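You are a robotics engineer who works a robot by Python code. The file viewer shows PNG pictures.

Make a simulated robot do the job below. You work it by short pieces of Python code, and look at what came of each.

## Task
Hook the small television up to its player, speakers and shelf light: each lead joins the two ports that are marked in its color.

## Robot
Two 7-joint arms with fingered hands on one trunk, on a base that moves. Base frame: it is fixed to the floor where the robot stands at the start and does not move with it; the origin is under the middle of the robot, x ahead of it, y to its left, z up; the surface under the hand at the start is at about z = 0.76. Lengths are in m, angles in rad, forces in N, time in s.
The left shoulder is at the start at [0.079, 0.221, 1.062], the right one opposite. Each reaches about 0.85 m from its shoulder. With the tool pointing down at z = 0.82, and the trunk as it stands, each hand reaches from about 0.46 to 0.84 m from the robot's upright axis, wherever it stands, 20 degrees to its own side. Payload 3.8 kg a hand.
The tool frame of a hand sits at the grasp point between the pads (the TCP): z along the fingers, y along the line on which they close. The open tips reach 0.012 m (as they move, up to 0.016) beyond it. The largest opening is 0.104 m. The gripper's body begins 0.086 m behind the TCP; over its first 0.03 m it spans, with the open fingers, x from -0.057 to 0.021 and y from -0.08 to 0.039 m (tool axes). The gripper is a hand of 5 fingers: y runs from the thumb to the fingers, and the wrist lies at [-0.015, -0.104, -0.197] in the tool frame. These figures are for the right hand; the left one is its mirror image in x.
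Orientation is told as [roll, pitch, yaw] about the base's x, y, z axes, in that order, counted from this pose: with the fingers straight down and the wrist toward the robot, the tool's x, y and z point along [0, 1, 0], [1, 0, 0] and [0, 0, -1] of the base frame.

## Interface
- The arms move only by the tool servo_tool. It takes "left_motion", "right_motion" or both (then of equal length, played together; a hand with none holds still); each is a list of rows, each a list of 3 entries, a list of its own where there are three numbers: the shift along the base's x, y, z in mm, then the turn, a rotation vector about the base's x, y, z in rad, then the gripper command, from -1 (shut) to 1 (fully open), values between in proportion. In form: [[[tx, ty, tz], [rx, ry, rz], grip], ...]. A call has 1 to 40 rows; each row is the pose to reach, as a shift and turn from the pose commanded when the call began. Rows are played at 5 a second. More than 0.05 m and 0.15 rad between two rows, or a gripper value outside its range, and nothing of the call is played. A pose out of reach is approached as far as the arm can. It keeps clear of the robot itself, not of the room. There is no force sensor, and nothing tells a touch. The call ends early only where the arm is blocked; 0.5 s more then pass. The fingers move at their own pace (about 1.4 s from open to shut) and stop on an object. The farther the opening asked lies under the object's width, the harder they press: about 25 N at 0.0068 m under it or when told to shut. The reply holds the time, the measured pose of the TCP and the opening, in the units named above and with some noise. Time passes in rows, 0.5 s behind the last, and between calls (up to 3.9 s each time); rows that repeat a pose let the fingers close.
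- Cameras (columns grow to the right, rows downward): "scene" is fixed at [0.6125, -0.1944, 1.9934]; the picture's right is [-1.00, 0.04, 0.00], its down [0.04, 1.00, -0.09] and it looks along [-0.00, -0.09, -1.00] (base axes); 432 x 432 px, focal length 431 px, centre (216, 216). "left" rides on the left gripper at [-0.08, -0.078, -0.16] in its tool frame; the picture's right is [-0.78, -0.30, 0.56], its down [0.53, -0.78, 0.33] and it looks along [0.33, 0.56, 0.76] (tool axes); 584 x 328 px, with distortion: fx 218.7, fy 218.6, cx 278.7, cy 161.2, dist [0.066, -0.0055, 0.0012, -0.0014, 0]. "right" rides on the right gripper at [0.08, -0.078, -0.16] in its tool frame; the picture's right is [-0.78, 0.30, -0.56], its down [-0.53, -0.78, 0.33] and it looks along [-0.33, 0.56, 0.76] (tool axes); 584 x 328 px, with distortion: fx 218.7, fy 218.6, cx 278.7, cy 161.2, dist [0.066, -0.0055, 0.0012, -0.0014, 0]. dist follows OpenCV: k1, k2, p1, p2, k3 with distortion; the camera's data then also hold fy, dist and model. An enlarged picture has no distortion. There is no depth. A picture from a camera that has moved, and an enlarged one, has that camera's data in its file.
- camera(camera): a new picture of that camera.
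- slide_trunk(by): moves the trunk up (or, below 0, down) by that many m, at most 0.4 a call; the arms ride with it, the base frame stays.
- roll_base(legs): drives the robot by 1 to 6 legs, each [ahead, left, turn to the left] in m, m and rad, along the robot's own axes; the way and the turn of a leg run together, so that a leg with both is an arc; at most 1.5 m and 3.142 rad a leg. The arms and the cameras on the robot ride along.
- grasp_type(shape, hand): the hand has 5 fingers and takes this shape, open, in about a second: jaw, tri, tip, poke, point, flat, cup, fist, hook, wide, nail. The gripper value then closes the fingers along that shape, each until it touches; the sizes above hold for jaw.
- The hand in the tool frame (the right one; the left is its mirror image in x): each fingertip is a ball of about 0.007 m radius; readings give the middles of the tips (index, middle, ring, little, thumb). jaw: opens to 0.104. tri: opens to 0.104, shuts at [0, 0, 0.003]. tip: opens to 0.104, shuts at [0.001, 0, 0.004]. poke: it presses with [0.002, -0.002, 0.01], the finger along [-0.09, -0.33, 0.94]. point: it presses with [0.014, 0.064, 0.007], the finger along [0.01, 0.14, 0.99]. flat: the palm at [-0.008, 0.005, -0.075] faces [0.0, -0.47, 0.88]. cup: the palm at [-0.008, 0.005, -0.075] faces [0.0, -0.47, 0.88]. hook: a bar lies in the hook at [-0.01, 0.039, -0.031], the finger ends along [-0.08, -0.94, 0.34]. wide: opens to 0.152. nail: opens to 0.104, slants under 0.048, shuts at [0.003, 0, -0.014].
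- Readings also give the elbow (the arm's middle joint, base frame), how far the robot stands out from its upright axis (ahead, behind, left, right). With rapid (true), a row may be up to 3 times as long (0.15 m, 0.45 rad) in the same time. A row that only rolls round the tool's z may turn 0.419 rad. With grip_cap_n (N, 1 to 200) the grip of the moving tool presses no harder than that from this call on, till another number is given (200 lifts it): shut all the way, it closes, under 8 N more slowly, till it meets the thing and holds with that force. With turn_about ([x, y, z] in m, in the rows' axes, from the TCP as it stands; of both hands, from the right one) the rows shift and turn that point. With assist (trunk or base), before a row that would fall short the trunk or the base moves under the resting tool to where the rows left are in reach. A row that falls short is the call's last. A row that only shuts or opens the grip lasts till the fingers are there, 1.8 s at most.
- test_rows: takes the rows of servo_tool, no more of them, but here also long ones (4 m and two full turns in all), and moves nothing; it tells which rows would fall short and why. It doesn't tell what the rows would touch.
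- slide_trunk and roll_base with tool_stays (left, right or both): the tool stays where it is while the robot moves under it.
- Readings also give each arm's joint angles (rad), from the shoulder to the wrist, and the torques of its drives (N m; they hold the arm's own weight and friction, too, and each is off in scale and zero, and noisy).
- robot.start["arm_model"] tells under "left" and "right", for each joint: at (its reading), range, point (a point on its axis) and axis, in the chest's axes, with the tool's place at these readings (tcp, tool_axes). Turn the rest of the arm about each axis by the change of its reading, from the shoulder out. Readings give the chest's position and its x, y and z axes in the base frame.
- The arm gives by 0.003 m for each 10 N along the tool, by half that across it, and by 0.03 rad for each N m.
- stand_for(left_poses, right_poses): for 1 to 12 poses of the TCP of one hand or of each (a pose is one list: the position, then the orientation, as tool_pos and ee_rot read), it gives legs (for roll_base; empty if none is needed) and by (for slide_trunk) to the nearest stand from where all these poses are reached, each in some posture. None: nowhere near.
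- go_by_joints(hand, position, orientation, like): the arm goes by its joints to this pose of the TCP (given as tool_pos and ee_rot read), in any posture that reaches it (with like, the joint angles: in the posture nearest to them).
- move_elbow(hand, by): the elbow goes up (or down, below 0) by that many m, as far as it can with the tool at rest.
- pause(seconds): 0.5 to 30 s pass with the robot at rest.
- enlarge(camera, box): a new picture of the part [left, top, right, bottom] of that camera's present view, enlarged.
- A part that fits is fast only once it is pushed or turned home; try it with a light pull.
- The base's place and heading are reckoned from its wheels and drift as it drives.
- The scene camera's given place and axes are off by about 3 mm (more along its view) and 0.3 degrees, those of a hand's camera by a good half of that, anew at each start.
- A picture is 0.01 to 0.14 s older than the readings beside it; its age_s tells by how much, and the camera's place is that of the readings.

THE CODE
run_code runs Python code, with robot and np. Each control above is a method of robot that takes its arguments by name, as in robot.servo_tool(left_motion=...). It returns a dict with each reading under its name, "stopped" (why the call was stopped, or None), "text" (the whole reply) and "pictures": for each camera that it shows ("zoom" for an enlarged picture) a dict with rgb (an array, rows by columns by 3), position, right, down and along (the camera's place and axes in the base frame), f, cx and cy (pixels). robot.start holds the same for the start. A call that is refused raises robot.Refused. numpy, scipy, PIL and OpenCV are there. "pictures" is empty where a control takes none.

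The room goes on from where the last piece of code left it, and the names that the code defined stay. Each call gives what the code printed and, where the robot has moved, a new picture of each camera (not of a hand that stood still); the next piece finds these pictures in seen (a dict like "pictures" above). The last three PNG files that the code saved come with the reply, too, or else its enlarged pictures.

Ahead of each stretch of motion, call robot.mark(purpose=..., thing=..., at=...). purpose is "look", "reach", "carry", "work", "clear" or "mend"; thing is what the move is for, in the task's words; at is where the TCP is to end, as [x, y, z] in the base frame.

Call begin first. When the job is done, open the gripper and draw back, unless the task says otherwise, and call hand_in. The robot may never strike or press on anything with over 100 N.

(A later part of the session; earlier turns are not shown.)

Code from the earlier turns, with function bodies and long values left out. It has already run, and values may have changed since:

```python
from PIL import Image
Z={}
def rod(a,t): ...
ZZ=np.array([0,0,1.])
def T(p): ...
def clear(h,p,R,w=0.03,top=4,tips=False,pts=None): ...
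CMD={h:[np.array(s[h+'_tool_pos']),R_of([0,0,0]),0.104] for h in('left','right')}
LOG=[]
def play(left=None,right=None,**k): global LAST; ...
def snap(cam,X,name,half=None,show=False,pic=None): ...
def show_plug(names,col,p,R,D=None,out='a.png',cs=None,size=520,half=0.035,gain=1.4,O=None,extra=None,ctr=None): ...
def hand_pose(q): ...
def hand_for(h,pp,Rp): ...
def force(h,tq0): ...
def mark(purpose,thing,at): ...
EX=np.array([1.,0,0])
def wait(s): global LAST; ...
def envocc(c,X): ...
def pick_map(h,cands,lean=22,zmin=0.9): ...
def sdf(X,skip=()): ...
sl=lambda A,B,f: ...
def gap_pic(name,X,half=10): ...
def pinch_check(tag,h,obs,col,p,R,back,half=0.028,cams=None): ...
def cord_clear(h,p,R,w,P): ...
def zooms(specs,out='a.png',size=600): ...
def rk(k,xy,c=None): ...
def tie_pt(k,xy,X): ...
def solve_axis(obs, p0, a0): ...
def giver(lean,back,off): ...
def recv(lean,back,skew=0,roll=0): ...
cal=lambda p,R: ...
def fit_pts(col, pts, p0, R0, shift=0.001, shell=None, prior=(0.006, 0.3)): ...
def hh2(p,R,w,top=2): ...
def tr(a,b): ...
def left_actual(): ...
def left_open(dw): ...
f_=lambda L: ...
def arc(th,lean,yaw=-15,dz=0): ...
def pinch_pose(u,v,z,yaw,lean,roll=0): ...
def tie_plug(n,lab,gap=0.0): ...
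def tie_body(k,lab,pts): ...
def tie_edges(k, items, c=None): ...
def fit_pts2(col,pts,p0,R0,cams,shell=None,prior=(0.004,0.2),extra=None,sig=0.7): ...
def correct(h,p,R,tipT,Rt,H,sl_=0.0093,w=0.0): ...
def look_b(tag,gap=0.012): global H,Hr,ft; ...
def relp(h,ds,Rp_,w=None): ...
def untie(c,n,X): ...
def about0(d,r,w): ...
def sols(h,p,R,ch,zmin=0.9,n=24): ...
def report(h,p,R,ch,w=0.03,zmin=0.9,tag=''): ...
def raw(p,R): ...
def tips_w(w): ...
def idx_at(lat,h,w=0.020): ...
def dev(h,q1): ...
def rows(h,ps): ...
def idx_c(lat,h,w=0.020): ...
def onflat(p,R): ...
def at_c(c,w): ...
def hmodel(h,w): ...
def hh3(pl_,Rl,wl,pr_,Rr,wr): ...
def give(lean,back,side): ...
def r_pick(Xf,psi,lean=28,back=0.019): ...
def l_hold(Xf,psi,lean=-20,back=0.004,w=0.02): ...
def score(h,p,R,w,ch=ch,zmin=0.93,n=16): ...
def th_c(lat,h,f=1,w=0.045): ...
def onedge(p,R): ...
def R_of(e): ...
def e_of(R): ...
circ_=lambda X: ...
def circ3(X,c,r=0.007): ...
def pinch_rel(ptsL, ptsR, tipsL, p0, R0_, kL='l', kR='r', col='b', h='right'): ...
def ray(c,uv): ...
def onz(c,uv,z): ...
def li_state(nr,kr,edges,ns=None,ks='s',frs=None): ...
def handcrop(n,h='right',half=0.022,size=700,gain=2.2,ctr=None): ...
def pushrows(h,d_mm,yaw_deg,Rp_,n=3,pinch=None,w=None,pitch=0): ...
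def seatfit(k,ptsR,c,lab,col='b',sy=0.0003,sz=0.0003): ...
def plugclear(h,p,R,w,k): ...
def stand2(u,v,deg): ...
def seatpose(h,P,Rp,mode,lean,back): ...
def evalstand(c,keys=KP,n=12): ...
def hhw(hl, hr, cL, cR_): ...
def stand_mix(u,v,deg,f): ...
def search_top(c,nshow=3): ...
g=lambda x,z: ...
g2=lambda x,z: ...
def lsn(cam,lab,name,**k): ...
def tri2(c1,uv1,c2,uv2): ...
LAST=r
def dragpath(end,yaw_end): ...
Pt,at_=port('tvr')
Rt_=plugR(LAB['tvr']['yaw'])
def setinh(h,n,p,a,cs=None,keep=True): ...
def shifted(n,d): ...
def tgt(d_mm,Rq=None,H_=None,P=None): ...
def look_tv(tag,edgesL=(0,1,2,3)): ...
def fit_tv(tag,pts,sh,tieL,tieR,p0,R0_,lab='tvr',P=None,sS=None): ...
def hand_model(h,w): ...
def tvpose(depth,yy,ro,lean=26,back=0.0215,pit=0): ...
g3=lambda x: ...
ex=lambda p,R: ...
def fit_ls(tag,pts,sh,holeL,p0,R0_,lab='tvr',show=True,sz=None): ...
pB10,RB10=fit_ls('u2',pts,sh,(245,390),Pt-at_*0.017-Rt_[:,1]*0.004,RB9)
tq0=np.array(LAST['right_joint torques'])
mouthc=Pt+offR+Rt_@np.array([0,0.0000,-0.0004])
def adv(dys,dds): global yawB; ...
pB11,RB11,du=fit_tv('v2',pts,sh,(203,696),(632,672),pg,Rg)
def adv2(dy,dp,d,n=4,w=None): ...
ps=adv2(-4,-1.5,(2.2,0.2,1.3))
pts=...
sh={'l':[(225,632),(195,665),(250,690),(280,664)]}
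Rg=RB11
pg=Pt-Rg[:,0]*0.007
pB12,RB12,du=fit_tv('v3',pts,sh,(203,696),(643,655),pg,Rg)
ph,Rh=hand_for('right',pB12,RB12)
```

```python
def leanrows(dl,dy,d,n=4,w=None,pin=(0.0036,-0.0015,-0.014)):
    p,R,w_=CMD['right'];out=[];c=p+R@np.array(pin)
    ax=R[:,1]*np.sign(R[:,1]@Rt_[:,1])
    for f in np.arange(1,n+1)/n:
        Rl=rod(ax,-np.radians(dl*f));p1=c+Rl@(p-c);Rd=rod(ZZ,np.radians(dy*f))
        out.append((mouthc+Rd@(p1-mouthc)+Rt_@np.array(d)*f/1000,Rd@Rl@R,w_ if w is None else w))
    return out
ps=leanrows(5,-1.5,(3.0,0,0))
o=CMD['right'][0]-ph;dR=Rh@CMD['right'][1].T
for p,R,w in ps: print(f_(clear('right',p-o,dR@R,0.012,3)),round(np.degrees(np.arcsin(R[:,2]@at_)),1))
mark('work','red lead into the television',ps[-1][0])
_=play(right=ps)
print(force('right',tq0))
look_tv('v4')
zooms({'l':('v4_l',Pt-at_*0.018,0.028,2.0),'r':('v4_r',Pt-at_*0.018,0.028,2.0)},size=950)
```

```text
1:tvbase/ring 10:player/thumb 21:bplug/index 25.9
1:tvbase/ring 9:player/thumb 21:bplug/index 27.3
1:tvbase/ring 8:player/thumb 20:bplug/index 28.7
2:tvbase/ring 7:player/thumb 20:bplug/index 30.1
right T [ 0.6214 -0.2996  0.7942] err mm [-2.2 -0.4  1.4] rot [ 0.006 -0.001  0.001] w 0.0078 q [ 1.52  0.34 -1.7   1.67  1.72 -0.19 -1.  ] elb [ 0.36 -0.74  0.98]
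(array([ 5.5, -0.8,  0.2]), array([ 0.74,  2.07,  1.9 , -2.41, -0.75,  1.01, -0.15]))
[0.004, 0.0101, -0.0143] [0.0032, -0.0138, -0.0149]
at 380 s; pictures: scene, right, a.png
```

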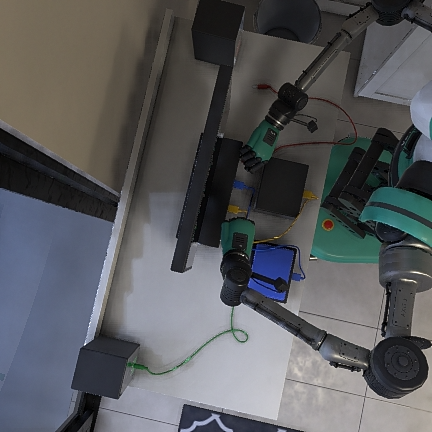

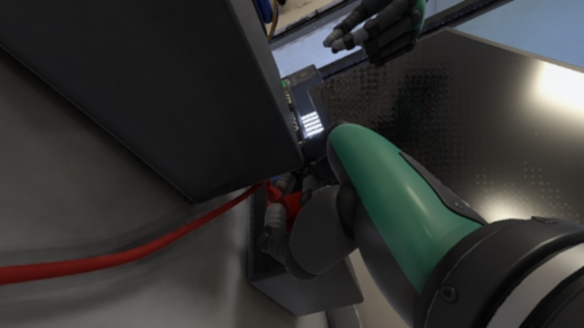

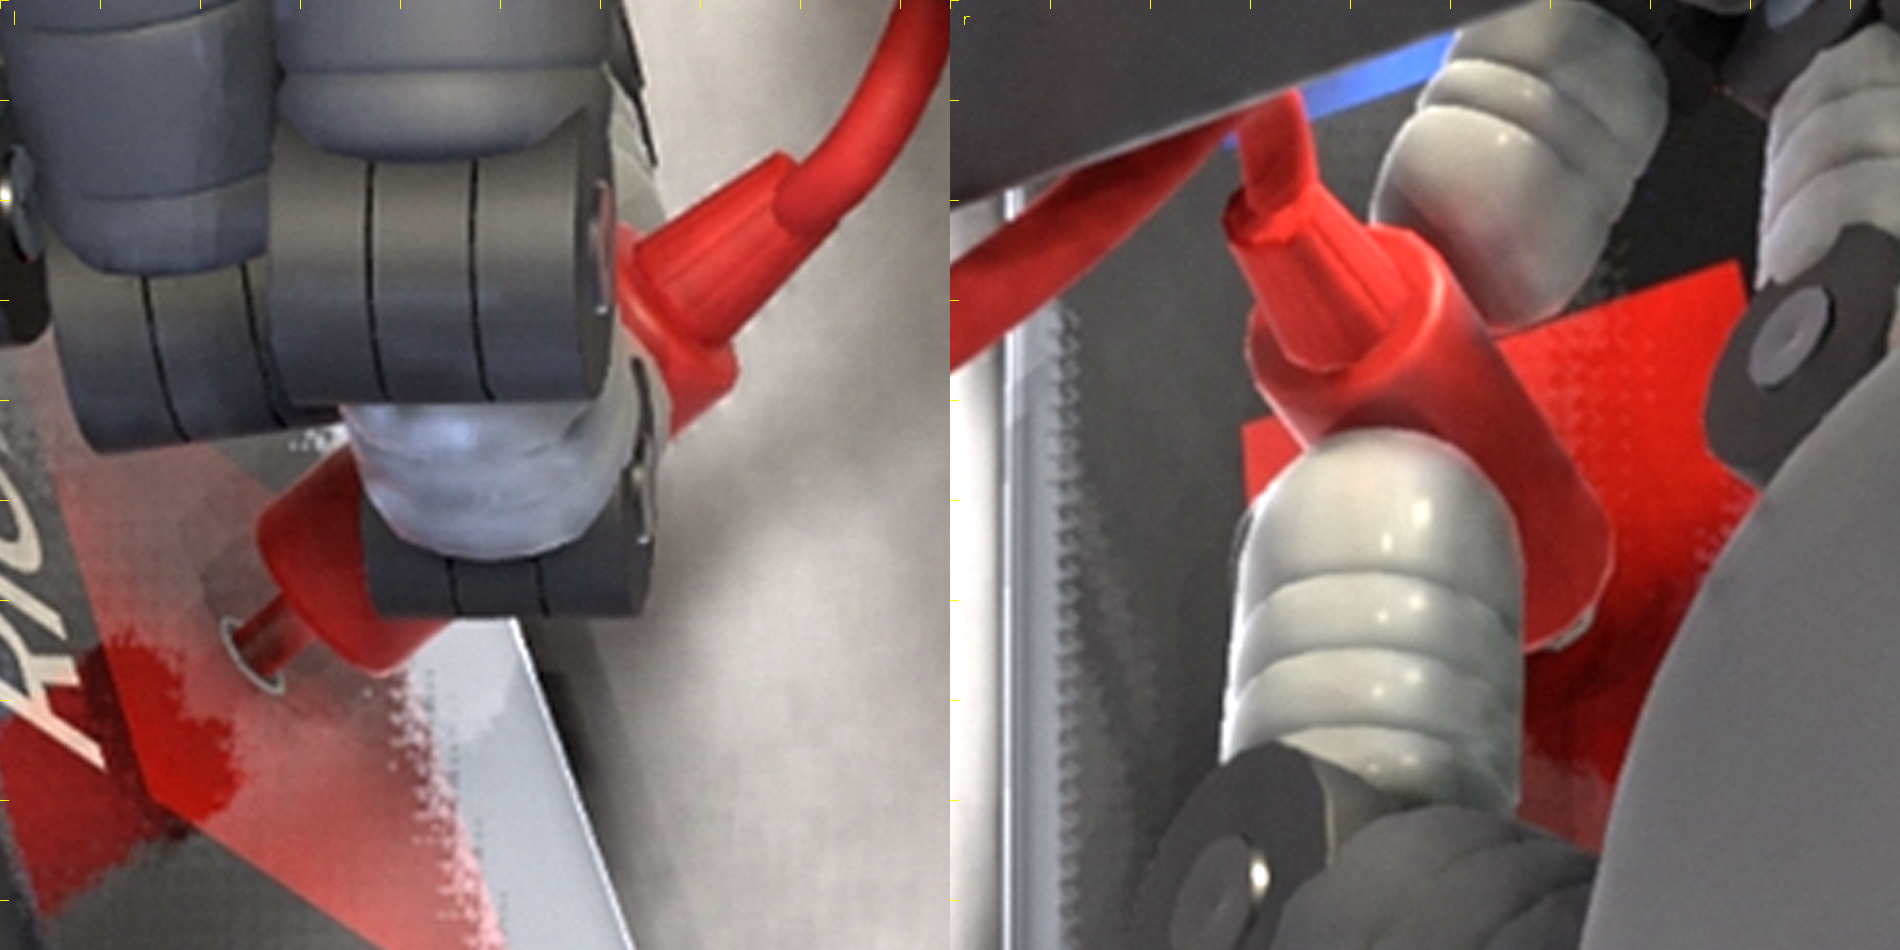

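```python
pts={'l':[(257,525),(305,478),(345,447),(380,675),(425,638),(440,624),(680,428),(730,385),(737,365),(622,225),(318,635),(275,580)],
     'r':[(296,350),(308,395),(352,445),(455,228),(492,258),(530,318),(600,420),(657,515),(662,555),(640,610),(605,640),(580,650)]}
sh={'l':[(268,604),(242,627),(280,672),(300,655)]}
pB13,RB13,du=fit_tv('v4',pts,sh,(254,656),(605,610),Pt-RB12[:,0]*0.005,RB12)
setinh('right','v4_r',pB13-du,RB13[:,0])
ph,Rh=hand_for('right',pB13,RB13);print(f_(clear('right',ph,Rh,0.012,5)))
zooms({'s':('v4_s',Pt-at_*0.005-Rt_[:,1]*0.012+ZZ*0.03,0.03,2.6)},size=800,out='c.png')
```

```text
l tie px [ 0.9 -0.2]
r tie px [ 5.8 -4.6]
res [ 0.7  0.2 -0.4  1.  -0.5 -0.8 -0.4 -0.6  0.9  0.9  0.3  0.4  1.6  2.3  1.2  2.2  1.5  0.9  1.2  0.  -0.2  0.6  0.9  0.9 -0.3 -0.5  0.6  0.5] sd [0.1  0.15 0.13] [8.9 0.4 0.5]
tip-port [7.51 0.1  0.18] front [-5.79 -0.15  0.16] yaw 1.1 pitch 0.1
moved in hand [-0.7 -0.5 -3.1] [-0.   4.9  0.3] index [-22.9  14.8   5.4] thumb [-21.8  -9.    6.3] lean 30.6 skew -1.8
-4:bplug/index -3:player/index -1:tvbase/ring 27:table/index 49:screen/little
at 380 s; pictures: b.png, c.png
```

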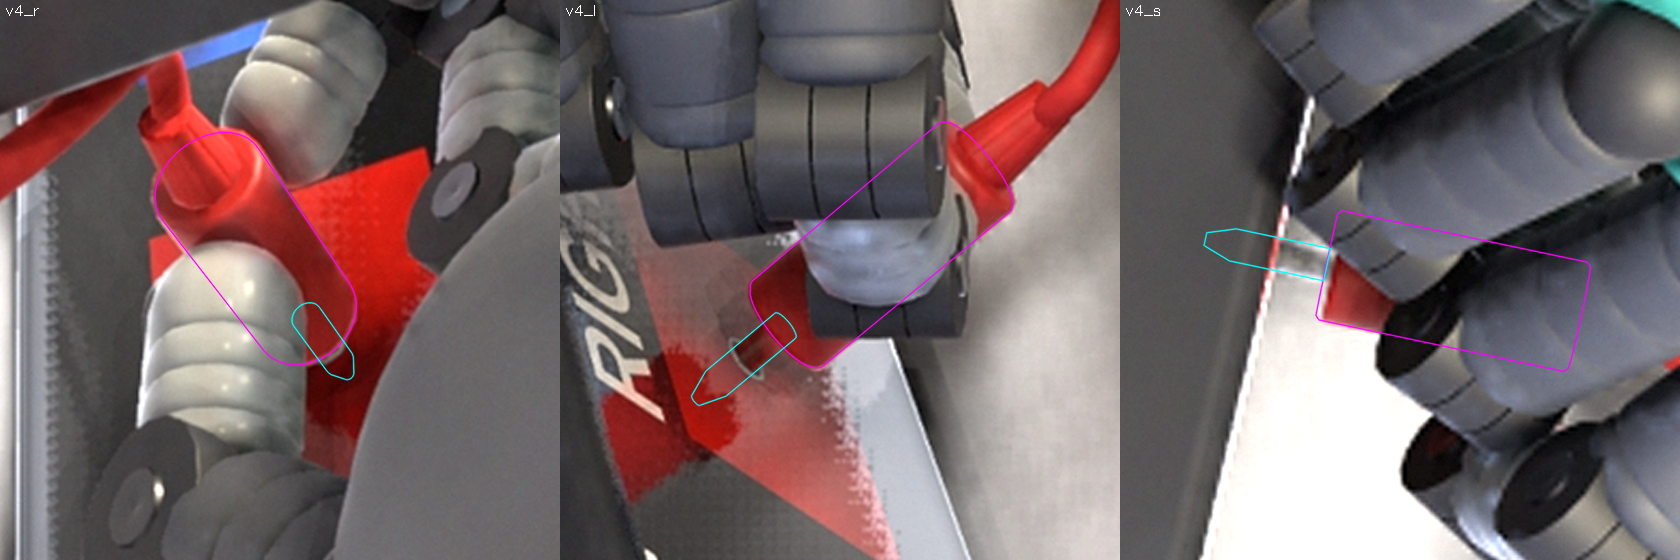

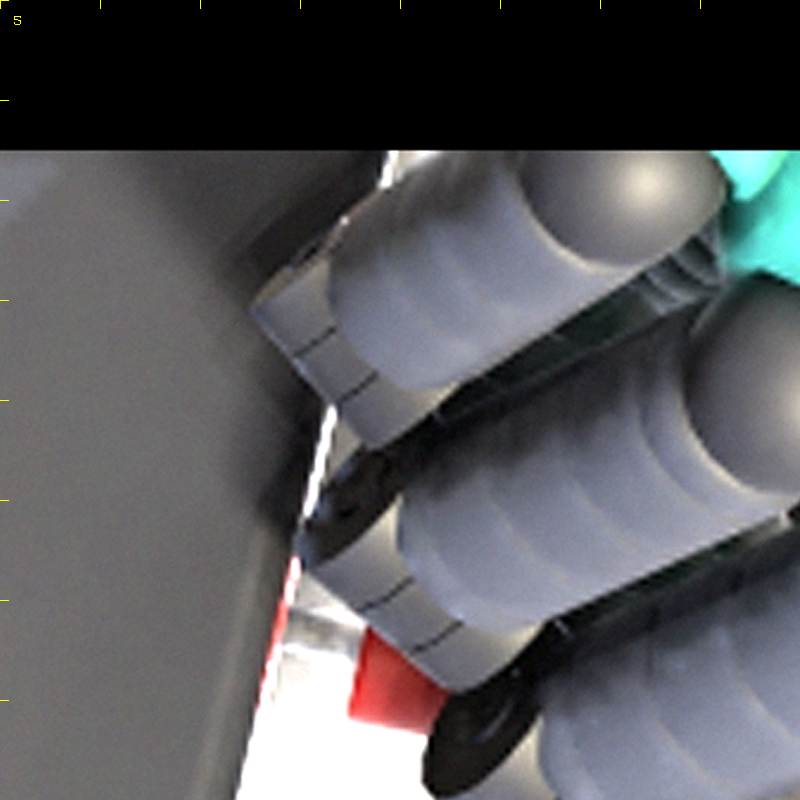

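```python
ph,Rh=hand_pose(Z['v4_r']);ph=ph+du
print(T(ph),np.round(1000*T(du),1),f_(clear('right',ph,Rh,0.012,5)))
print('roll',np.degrees(np.arcsin(Rh[2,1])),'y',np.round(Rt_.T@Rh[:,1],3),'z',np.round(Rt_.T@Rh[:,2],3))
ft=np.array(LAST['right_fingertips']);print(np.round(1000*((ft@Rh.T+ph)-Pt)@Rt_,1))
c=ph+Rh@np.array([0.0036,-0.0015,-0.014]);ax=Rh[:,1]
for back in (0,5,11,13):
    o=[]
    for dl in (0,-5,-10,-15):
        Rl=rod(ax,-np.radians(dl));p=c+Rl@(ph-c)-at_*back/1000
        o.append('%d: %s'%(dl,f_(clear('right',p,Rl@Rh,0.016,2))))
    print(back,' | '.join(o))
# tip positions seen so far in nail shape
s=set()
for L in LOG[-140:]:
    f=L['right_fingertips']
    if f[1][2]<-0.04: s.add((L['right_width'],tuple(f[0]),tuple(f[4])))
for x in sorted(s)[::3]:print(x)
```

```text
[ 0.62   -0.2999  0.7971] [-0.2  0.6  1.7] 5:tvbase/ring 12:player/thumb 24:table/thumb 27:bplug/index 47:screen/little
roll 25.817157215266217 y [-0.049  0.899  0.436] z [ 0.502  0.399 -0.767]
[[-28.9  10.4  11.4]
 [-39.2 -20.4  45.9]
 [-29.2 -27.9  58.2]
 [-20.5 -33.6  66.7]
 [-27.4 -11.4   1.9]]
0 0: 5:tvbase/ring 12:player/thumb | -5: 2:tvbase/ring 15:player/thumb | -10: -1:tvbase/ring 18:player/thumb | -15: -4:tvbase/ring 22:player/thumb
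5 0: 8:tvbase/ring 10:player/thumb | -5: 5:tvbase/ring 12:player/thumb | -10: 2:tvbase/ring 15:player/thumb | -15: -1:tvbase/ring 19:player/thumb
11 0: 8:player/index 13:tvbase/ring | -5: 10:player/thumb 10:tvbase/ring | -10: 7:tvbase/ring 13:player/thumb | -15: 3:tvbase/ring 16:player/thumb
13 0: 7:player/index 15:tvbase/ring | -5: 9:player/index 11:tvbase/ring | -10: 8:tvbase/ring 12:player/index | -15: 5:tvbase/ring 14:player/index
(0.0, (0.0015, 0.0018, 0.0039), (-0.0057, -0.0036, 0.003))
(0.0, (0.0041, -0.0084, -0.0002), (-0.0066, 0.0041, 0.0003))
(0.0046, (0.0011, 0.0082, 0.0035), (0.0002, -0.0113, 0.0031))
(0.007, (0.0018, 0.0035, 0.0011), (-0.0019, -0.0023, -0.0001))
(0.0076, (0.0028, 0.0107, -0.0138), (0.0039, -0.0131, -0.0151))
(0.0078, (0.004, 0.0101, -0.0143), (0.0032, -0.0138, -0.0149))
(0.0093, (-0.0003, 0.0134, 0.0047), (0.0006, -0.0132, 0.0029))
(0.0103, (0.0044, 0.0111, -0.0137), (0.0033, -0.0125, -0.0161))
(0.0107, (0.0008, 0.0134, 0.004), (-0.0028, -0.0109, 0.0019))
(0.0109, (-0.0003, 0.0149, 0.0031), (0.0031, -0.0096, 0.0022))
(0.0115, (0.0017, 0.0154, 0.0044), (0.004, -0.0096, 0.0018))
(0.0127, (-0.0005, 0.0134, 0.0031), (0.0028, -0.0136, 0.0032))
(0.0131, (0.0014, 0.013, 0.0038), (-0.0002, -0.0129, 0.0032))
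(0.0138, (0.0039, 0.0143, 0.0037), (0.0018, -0.0133, 0.004))
(0.0154, (0.0015, 0.0129, 0.0034), (0.0, -0.0153, 0.0014))
(0.0157, (0.0015, 0.0129, 0.0034), (0.0027, -0.0146, 0.0012))
(0.0161, (-0.0001, 0.0154, 0.0042), (0.0004, -0.0164, 0.0024))
(0.0226, (0.0031, 0.0187, -0.0145), (0.0016, -0.0191, -0.0153))
(0.0235, (0.0001, 0.0201, 0.0038), (-0.0001, -0.0184, 0.0026))
(0.0265, (0.0021, 0.0201, -0.0144), (0.0013, -0.0219, -0.0143))
(0.0282, (-0.0004, 0.0221, 0.004), (0.0004, -0.0242, 0.0041))
(0.0304, (-0.0004, 0.0221, 0.004), (-0.0003, -0.0218, 0.0028))
(0.0323, (-0.0004, 0.0232, 0.0045), (-0.001, -0.0236, 0.0027))
(0.0339, (-0.0004, 0.0232, 0.0045), (0.0002, -0.0247, 0.0032))
(0.0358, (-0.0003, 0.0239, 0.0048), (0.0005, -0.0259, 0.0022))
(0.0777, (0.0005, 0.0459, 0.0045), (-0.0002, -0.0465, 0.0027))
(0.0955, (-0.0002, 0.0538, 0.0033), (0.0004, -0.0593, 0.0025))
at 380 s; pictures: none, as the robot has not moved
```

```python
cl=tie_pt('l',(254,656),Pt);cr=tie_pt('r',(605,610),Pt)
def ballring(c,X,r=0.007):
    d=X-c['position'];d/=np.linalg.norm(d);e1=np.cross(d,ZZ);e1/=np.linalg.norm(e1);e2=np.cross(d,e1)
    t=np.linspace(0,2*np.pi,30);return X+r*(np.outer(np.cos(t),e1)+np.outer(np.sin(t),e2))
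ims=[]
for n,c in (('v4_r',cr),('v4_l',cl)):
    ex=[(ballring(c,ph+Rh@ft[i]),(0,255,0),True) for i in (0,4)]
    show_plug([n],'r',pB13,RB13,out='t.png',size=900,gain=2.0,half=0.028,cs={n:c},extra=ex,ctr=Pt-at_*0.022);ims.append(np.array(Image.open('t.png')))
Image.fromarray(np.concatenate(ims,1)).save('a.png')
import os;os.remove('t.png')
```

```text
l tie px [ 0.9 -0.2]
r tie px [ 5.8 -4.6]
at 380 s; pictures: a.png
```

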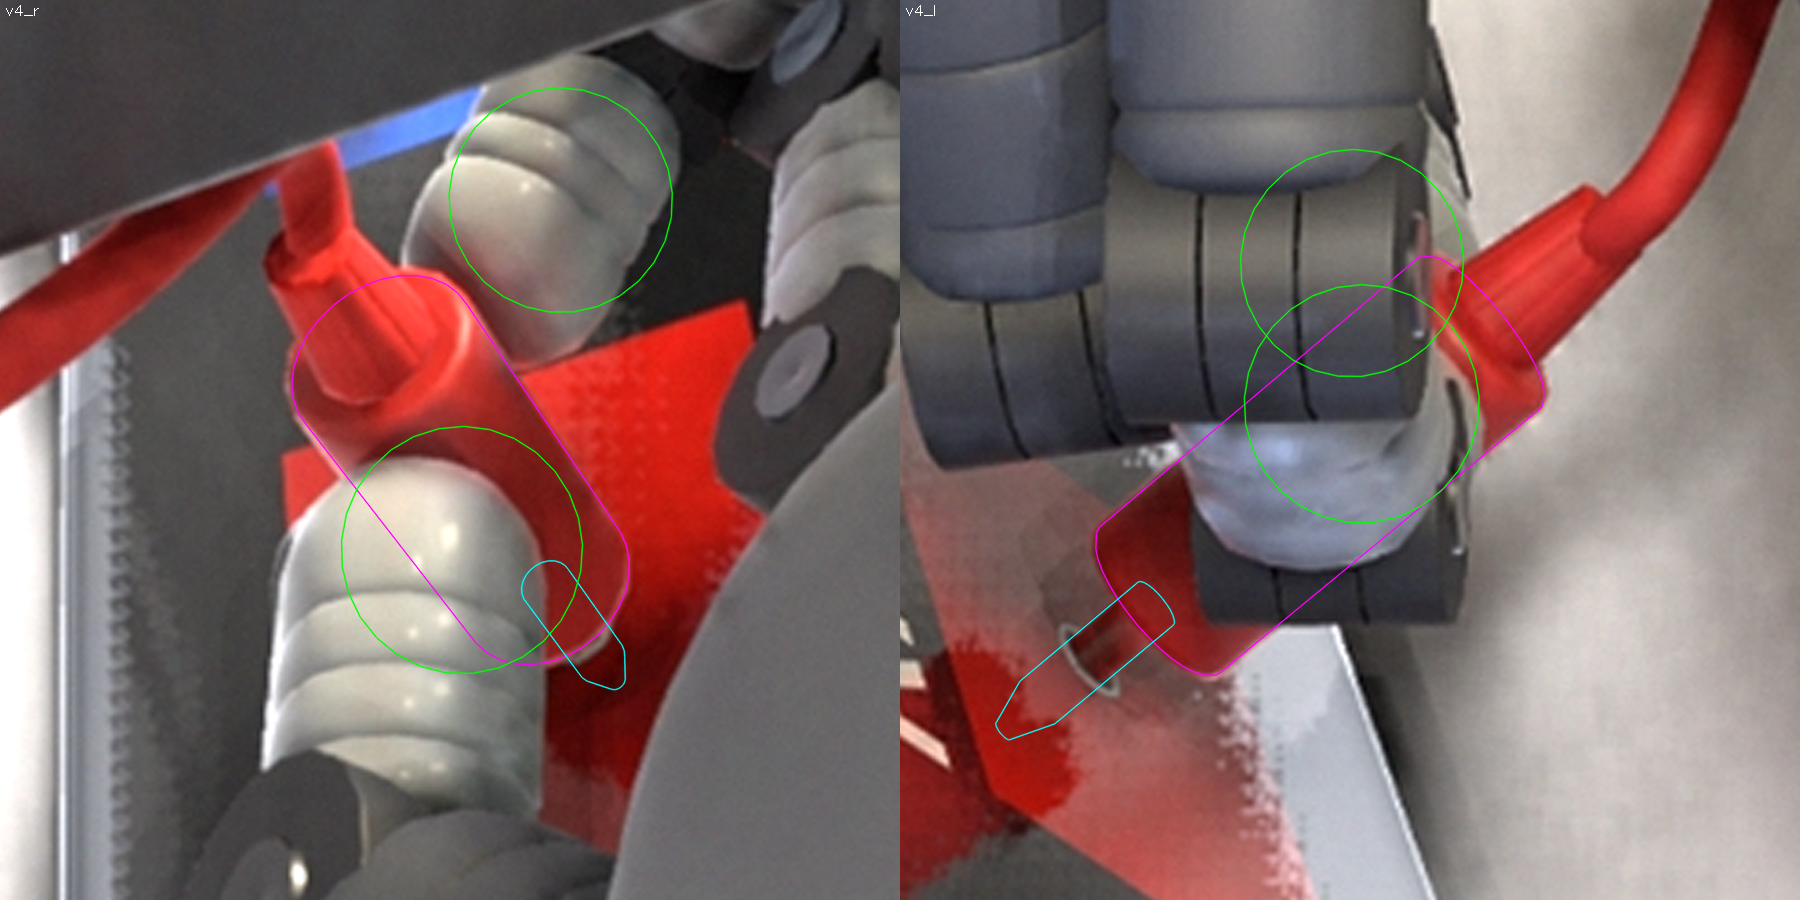

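```python
def truehand(n,c,X):
    p,R=hand_pose(Z[n]);return p-untie(c,n,X),R
ph,Rh=truehand('v4_r',cr,Pt)
print(T(ph),f_(clear('right',ph,Rh,0.012,5)),np.round(1000*T(CMD['right'][0]-ph),1))
Rroll=Rt_@rod(EX,np.radians(25.8))
print(np.round(1000*((ft[[0,4]]@Rh.T+ph)-Pt)@Rroll,1))
def hclear(p,R,w=0.016):
    A,names=hand_model('right',w);X=A[:,:3]@R.T+p;o={}
    for k,d in sdf(X).items():
        d=d-A[:,3]
        for nm in set(names):
            m=min(d[i] for i in range(len(names)) if names[i]==nm)
            if m<0.012:o[k+'/'+nm]=round(float(m)*1000)
    return dict(sorted(o.items(),key=lambda x:x[1]))
print(hclear(ph,Rh,0.01))
c=ph+Rh@np.array([0.0036,-0.0015,-0.014]);ax=Rh[:,1]
for back,dn in ((0,0),(11.5,2.5),(5,2.5)):
    for dl in (0,-4,-8):
        Rl=rod(ax,-np.radians(dl));p=c+Rl@(ph-c)-at_*back/1000-Rroll[:,2]*dn/1000
        print(back,dn,dl,hclear(p,Rl@Rh))
```

```text
[ 0.6204 -0.3011  0.7937] 2:tvbase/ring 12:player/palm 21:table/thumb 27:bplug/index 47:screen/little [ 3.2  1.8 -1. ]
[[-28.5  11.8   3.2]
 [-27.  -12.    4.1]]
{'tvbase/ring': 2, 'tvbase/little': 8, 'tvbase/mid': 11, 'player/index': 11, 'player/palm': 12}
0 0 0 {'tvbase/ring': 2, 'tvbase/little': 8, 'tvbase/mid': 11, 'player/index': 12, 'player/palm': 12}
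0 0 -4 {'tvbase/ring': 0, 'tvbase/little': 6, 'tvbase/mid': 9}
0 0 -8 {'tvbase/ring': -3, 'tvbase/little': 4, 'tvbase/mid': 8}
11.5 2.5 0 {'player/index': 3, 'player/thumb': 9, 'player/palm': 9, 'tvbase/ring': 11}
11.5 2.5 -4 {'player/index': 6, 'tvbase/ring': 8, 'tvbase/little': 9, 'player/thumb': 10, 'player/palm': 12}
11.5 2.5 -8 {'tvbase/ring': 5, 'tvbase/little': 6, 'player/index': 8, 'player/thumb': 11}
5 2.5 0 {'tvbase/ring': 5, 'player/index': 7, 'tvbase/little': 8, 'player/palm': 9, 'player/thumb': 10}
5 2.5 -4 {'tvbase/ring': 2, 'tvbase/little': 5, 'player/index': 10, 'player/thumb': 12, 'player/palm': 12}
5 2.5 -8 {'tvbase/ring': -1, 'tvbase/little': 2}
at 380 s; pictures: none, as the robot has not moved
```

```python
p0,R0c,_w=CMD['right'];cC=p0+R0c@np.array([0.0036,-0.0015,-0.014]);axC=R0c[:,1].copy()
def gp(back,dn,dl,w,lat=0):
    Rl=rod(axC,-np.radians(dl));return (cC+Rl@(p0-cC)-at_*back/1000-Rroll[:,2]*dn/1000+Rroll[:,1]*lat/1000,Rl@R0c,w)
ps=[gp(1,0,0,0.0),gp(1,0,0,0.017),gp(4,0,-1,0.017),gp(8,0.8,-2.5,0.017),gp(11,1.8,-3.6,0.017),gp(12.5,2.5,-4,0.017)]
mark('reach','red plug, behind its shoulder',ps[-1][0])
_=play(right=ps)
print(force('right',tq0))
look_tv('v5')
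zooms({'l':('v5_l',Pt-at_*0.022,0.03,2.0),'r':('v5_r',Pt-at_*0.022,0.03,2.0)},size=950)
```

```text
right T [ 0.608  -0.2979  0.7909] err mm [-2.4 -0.3  1. ] rot [ 0.002 -0.002 -0.005] w 0.0177 q [ 1.5   0.35 -1.67  1.68  1.77 -0.26 -1.02] elb [ 0.36 -0.74  0.97]
(array([ 4.5,  1.9, -2.5]), array([-1.23,  0.69,  0.96, -1.62, -0.42,  0.32, -0.09]))
[0.0026, 0.0161, -0.0135] [0.0021, -0.0163, -0.0144]
at 383 s; pictures: scene, right, a.png
```

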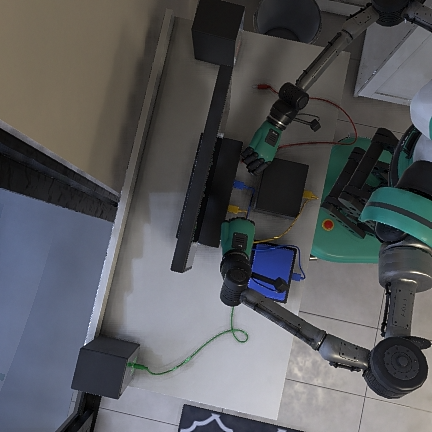

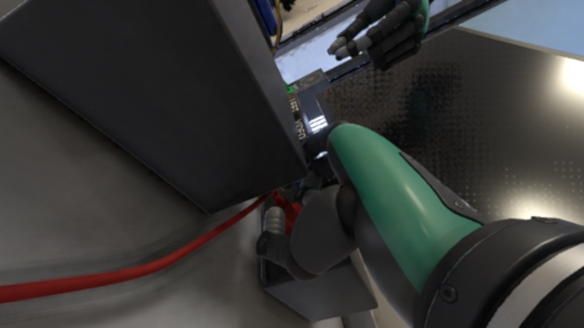

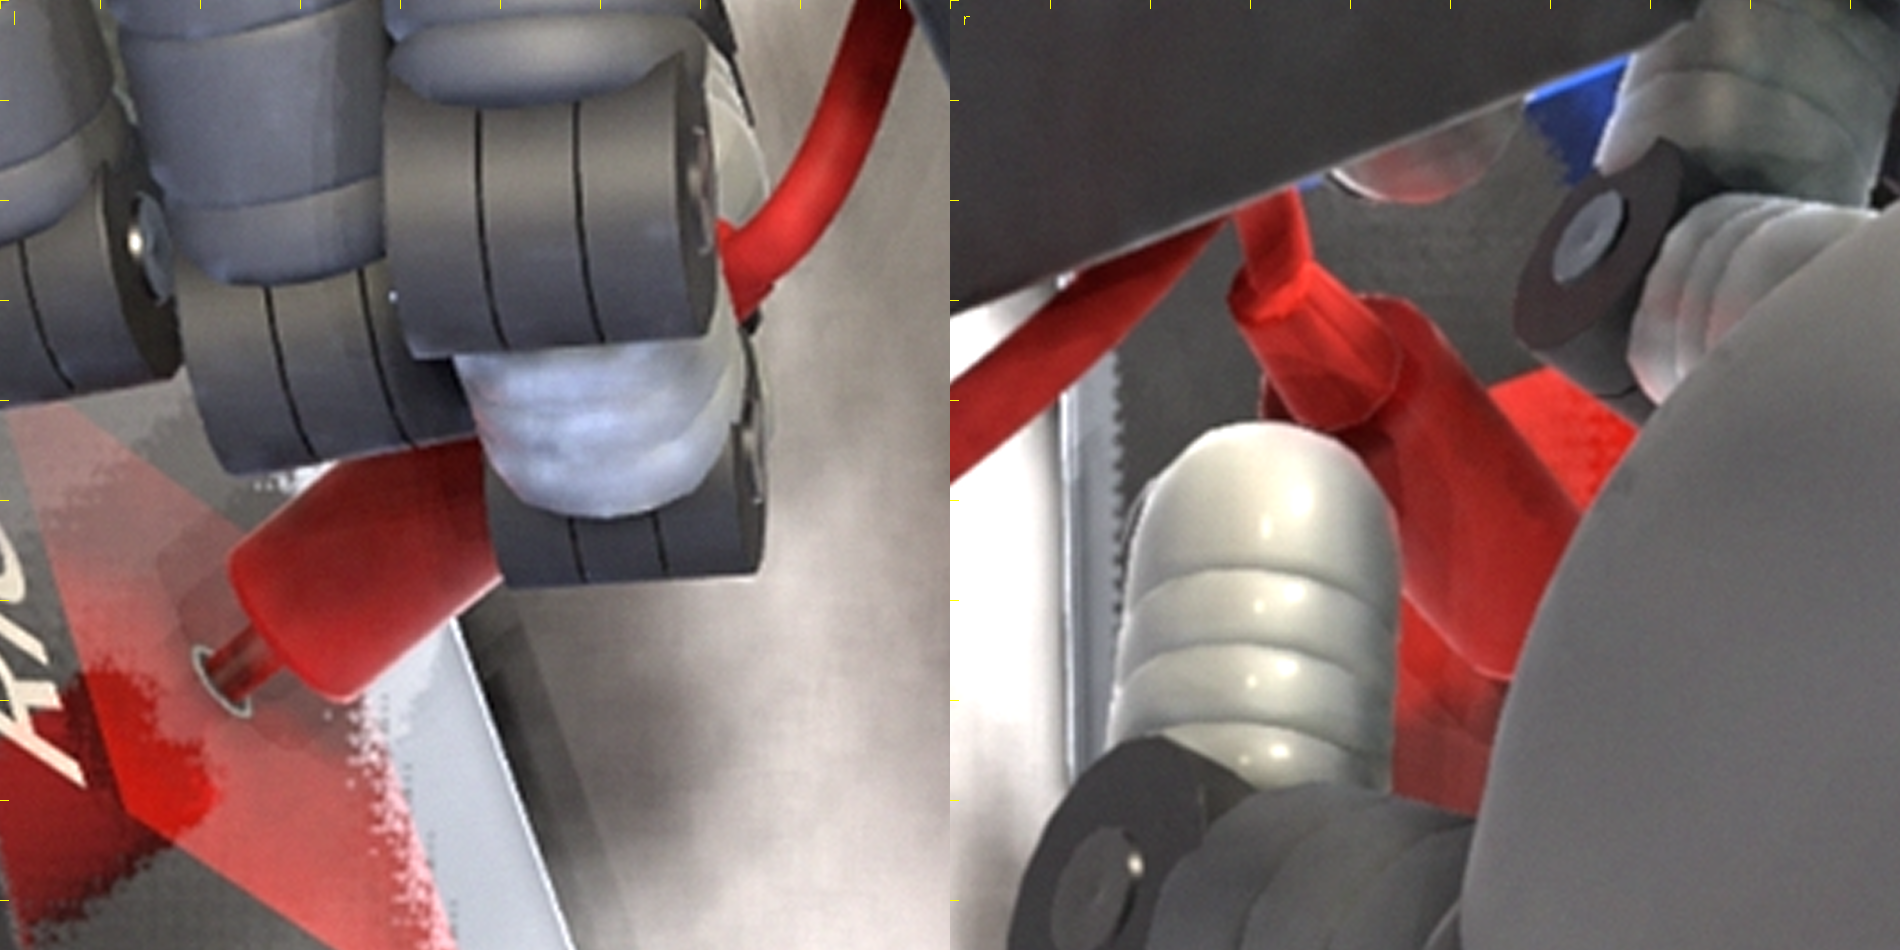

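```python
tq1=np.array(LAST['right_joint torques'])
ps=[gp(12.5,2.8,-4,0.017)][:0]+[gp(12.5,2.5,-4,0.002),gp(10.5,2.7,-3.5,0.002),gp(8.5,2.8,-2.5,0.002),gp(6.5,2.8,-1.2,0.002),gp(5,2.8,0,0.002)]
mark('work','red lead into the television',ps[-1][0])
_=play(right=ps,grip_cap_n=12)
print(force('right',tq1))
look_tv('v6')
zooms({'l':('v6_l',Pt-at_*0.022,0.03,2.0),'r':('v6_r',Pt-at_*0.022,0.03,2.0)},size=950)
```

```text
right T [ 0.6133 -0.2998  0.7892] err mm [-5.4 -1.9 -1. ] rot [0.003 0.007 0.006] w 0.0028 q [ 1.53  0.35 -1.72  1.69  1.68 -0.17 -0.95] elb [ 0.36 -0.74  0.98]
(array([ 6.2, -2.1,  2.6]), array([ 3.26,  2.26,  2.24, -2.79, -0.64,  1.27, -0.19]))
[0.0055, 0.0056, -0.0137] [0.0055, -0.0116, -0.0164]
at 385 s; pictures: scene, right, a.png
```

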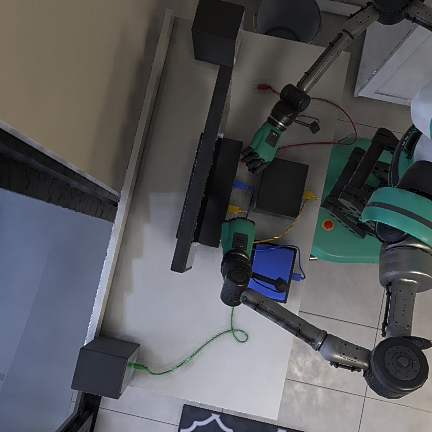

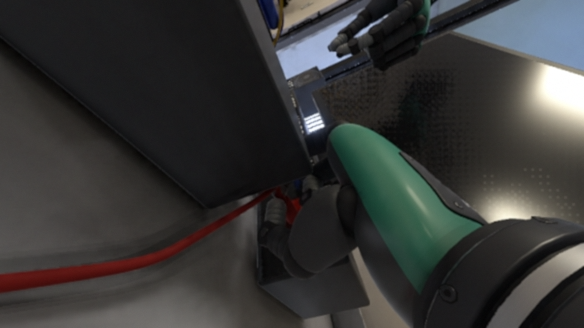

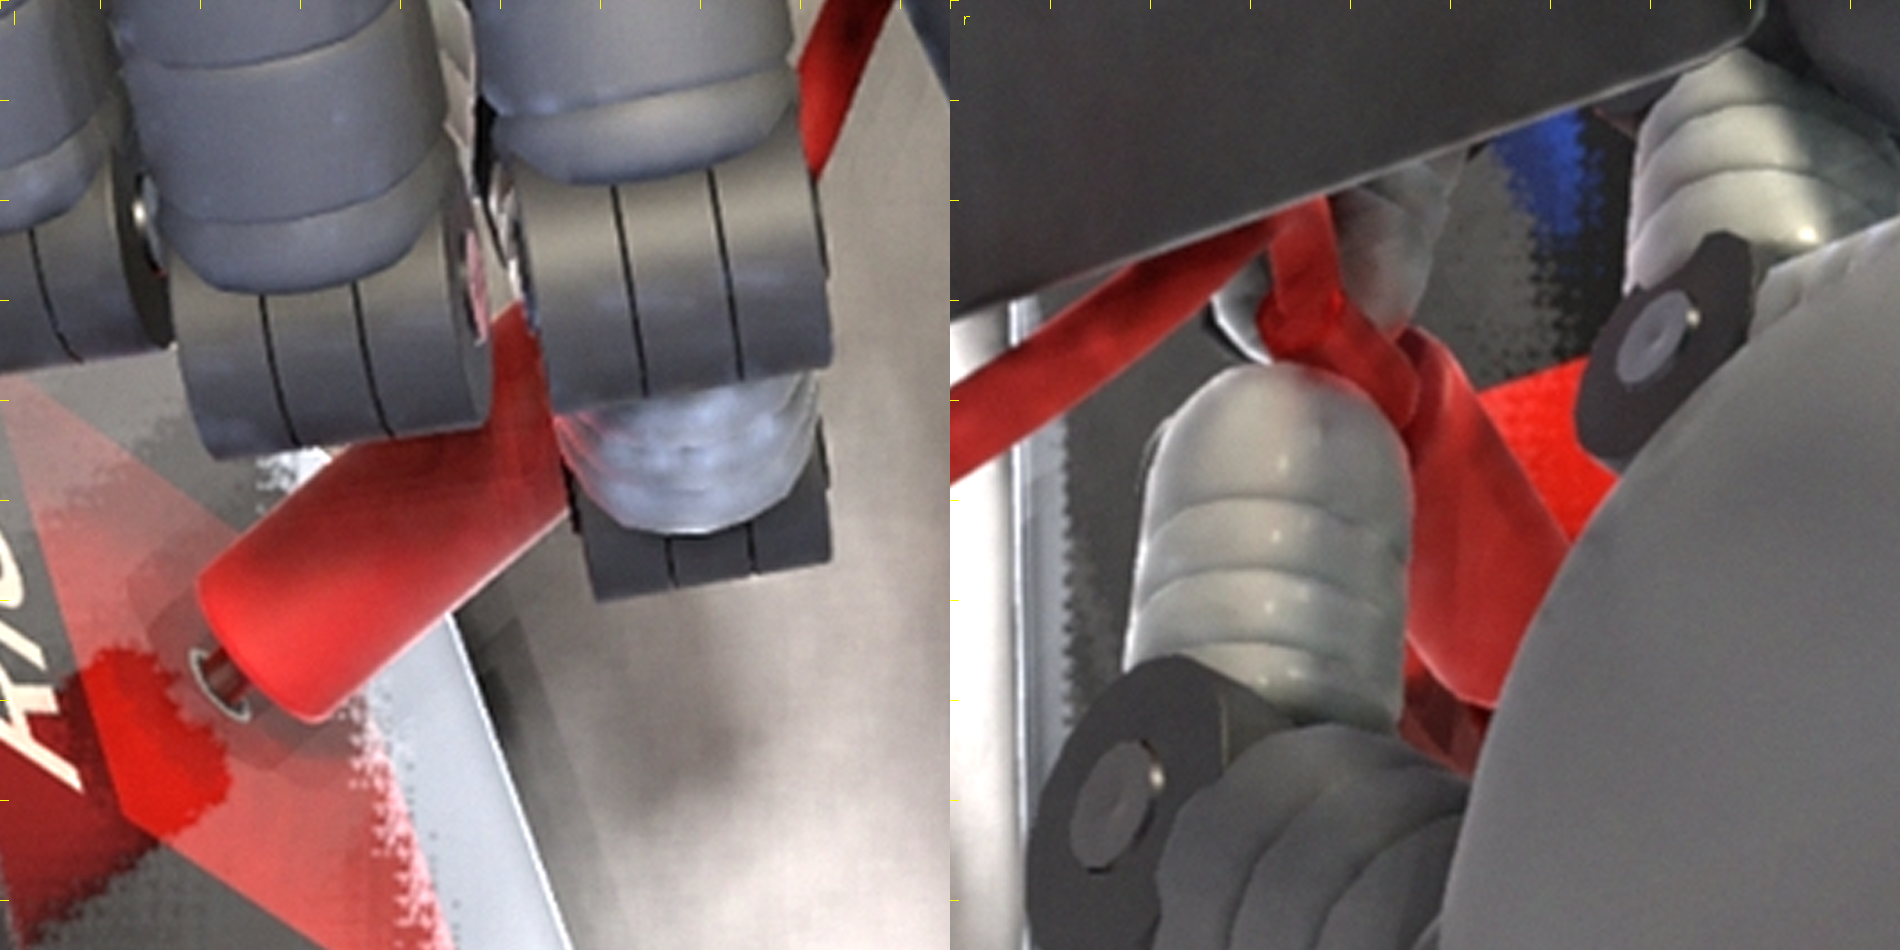

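```python
ps=[gp(3.5,2.6,0,0.002),gp(2,2.4,0,0.002),gp(0.5,2.2,0,0.002),gp(-1,2.0,0,0.002)]
mark('work','red lead into the television',ps[-1][0])
_=play(right=ps)
print(force('right',tq1))
look_tv('v7')
zooms({'l':('v7_l',Pt-at_*0.022,0.03,2.0),'r':('v7_r',Pt-at_*0.022,0.03,2.0)},size=950,out='b.png')
```

```text
right T [ 0.6177 -0.3001  0.7912] err mm [-6.9 -1.7  0.2] rot [0.003 0.007 0.004] w 0.0028 q [ 1.51  0.34 -1.69  1.67  1.71 -0.2  -1.  ] elb [ 0.36 -0.74  0.97]
(array([10.4,  0. ,  1.9]), array([ 3.52,  2.27,  3.52, -3.98, -0.69,  1.64, -0.33]))
[0.0073, 0.0059, -0.0131] [0.0049, -0.0097, -0.0168]
at 386 s; pictures: scene, right, a.png, b.png
```

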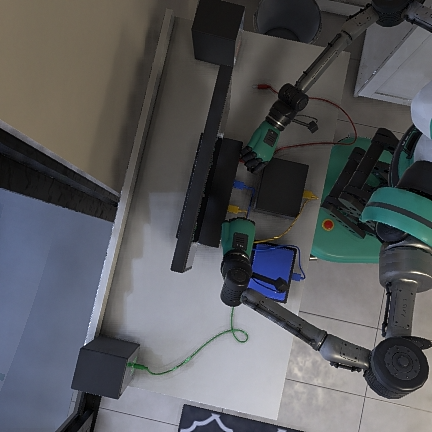

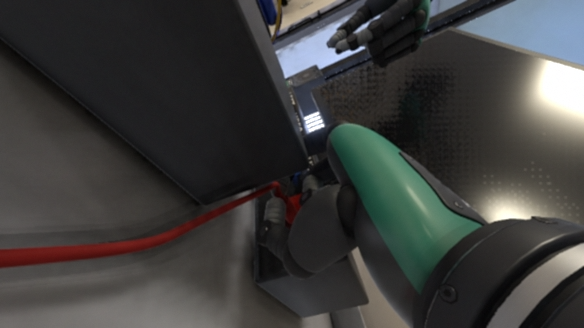

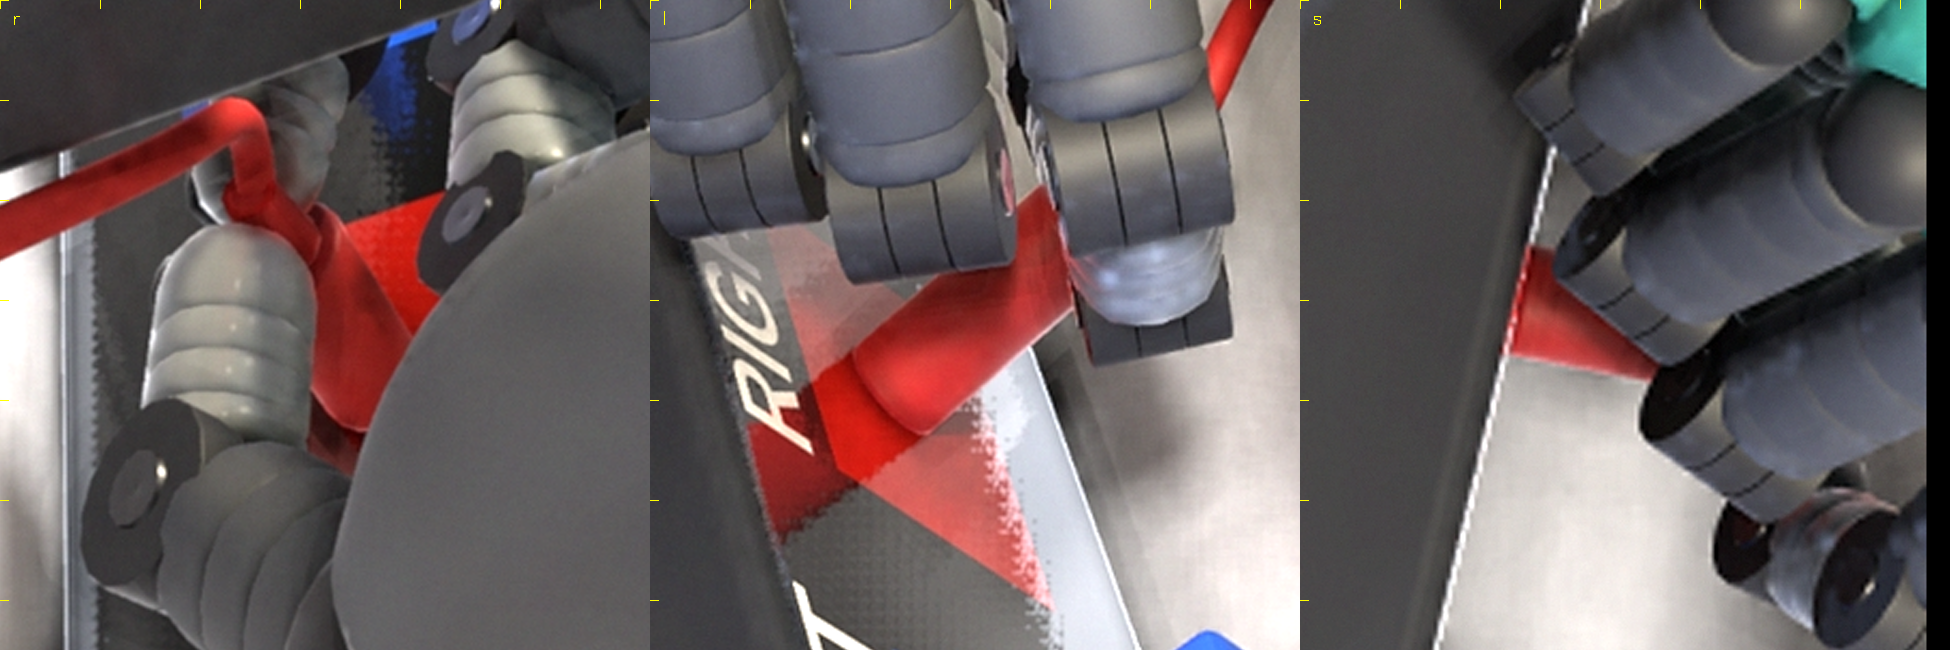

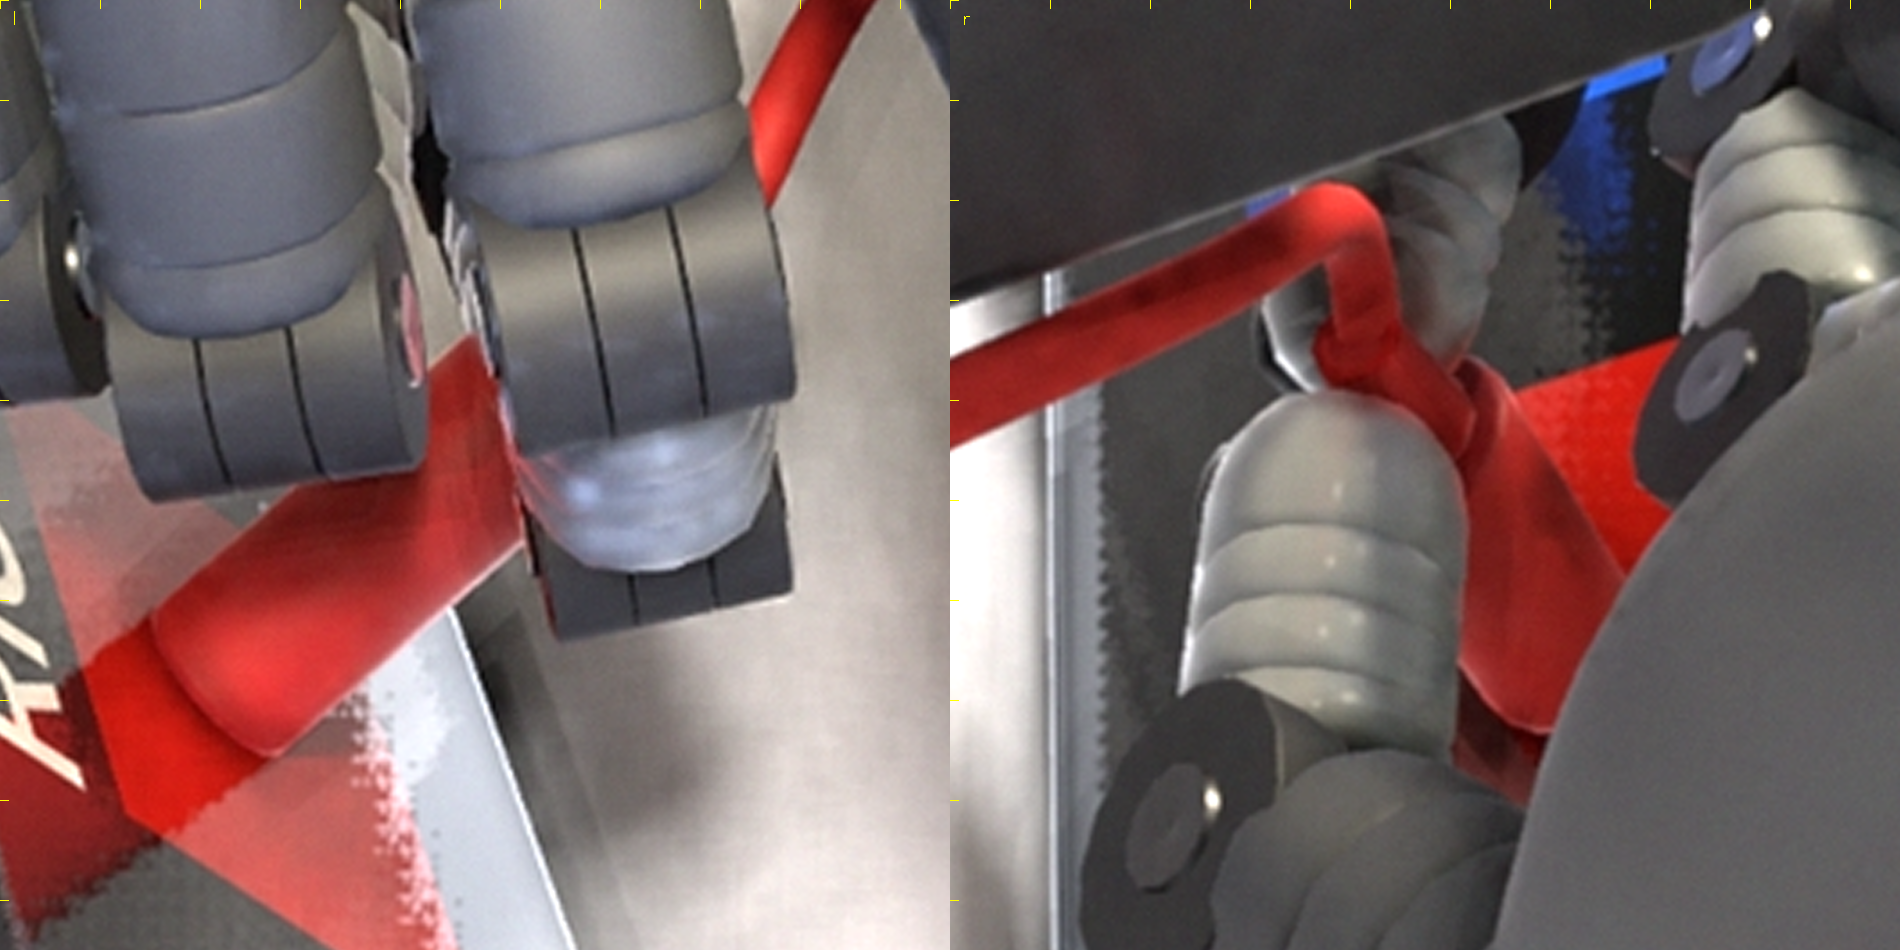

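```python
snap('scene',Pt-at_*0.004,'v7_s2',half=8);snap('left',Pt-at_*0.004,'v7_l2',half=12)
zooms({'l':('v7_l2',Pt-at_*0.002,0.016,2.2),'s':('v7_s2',Pt-at_*0.002,0.014,2.2)},size=900)
```

```text
at 386 s; pictures: a.png
```

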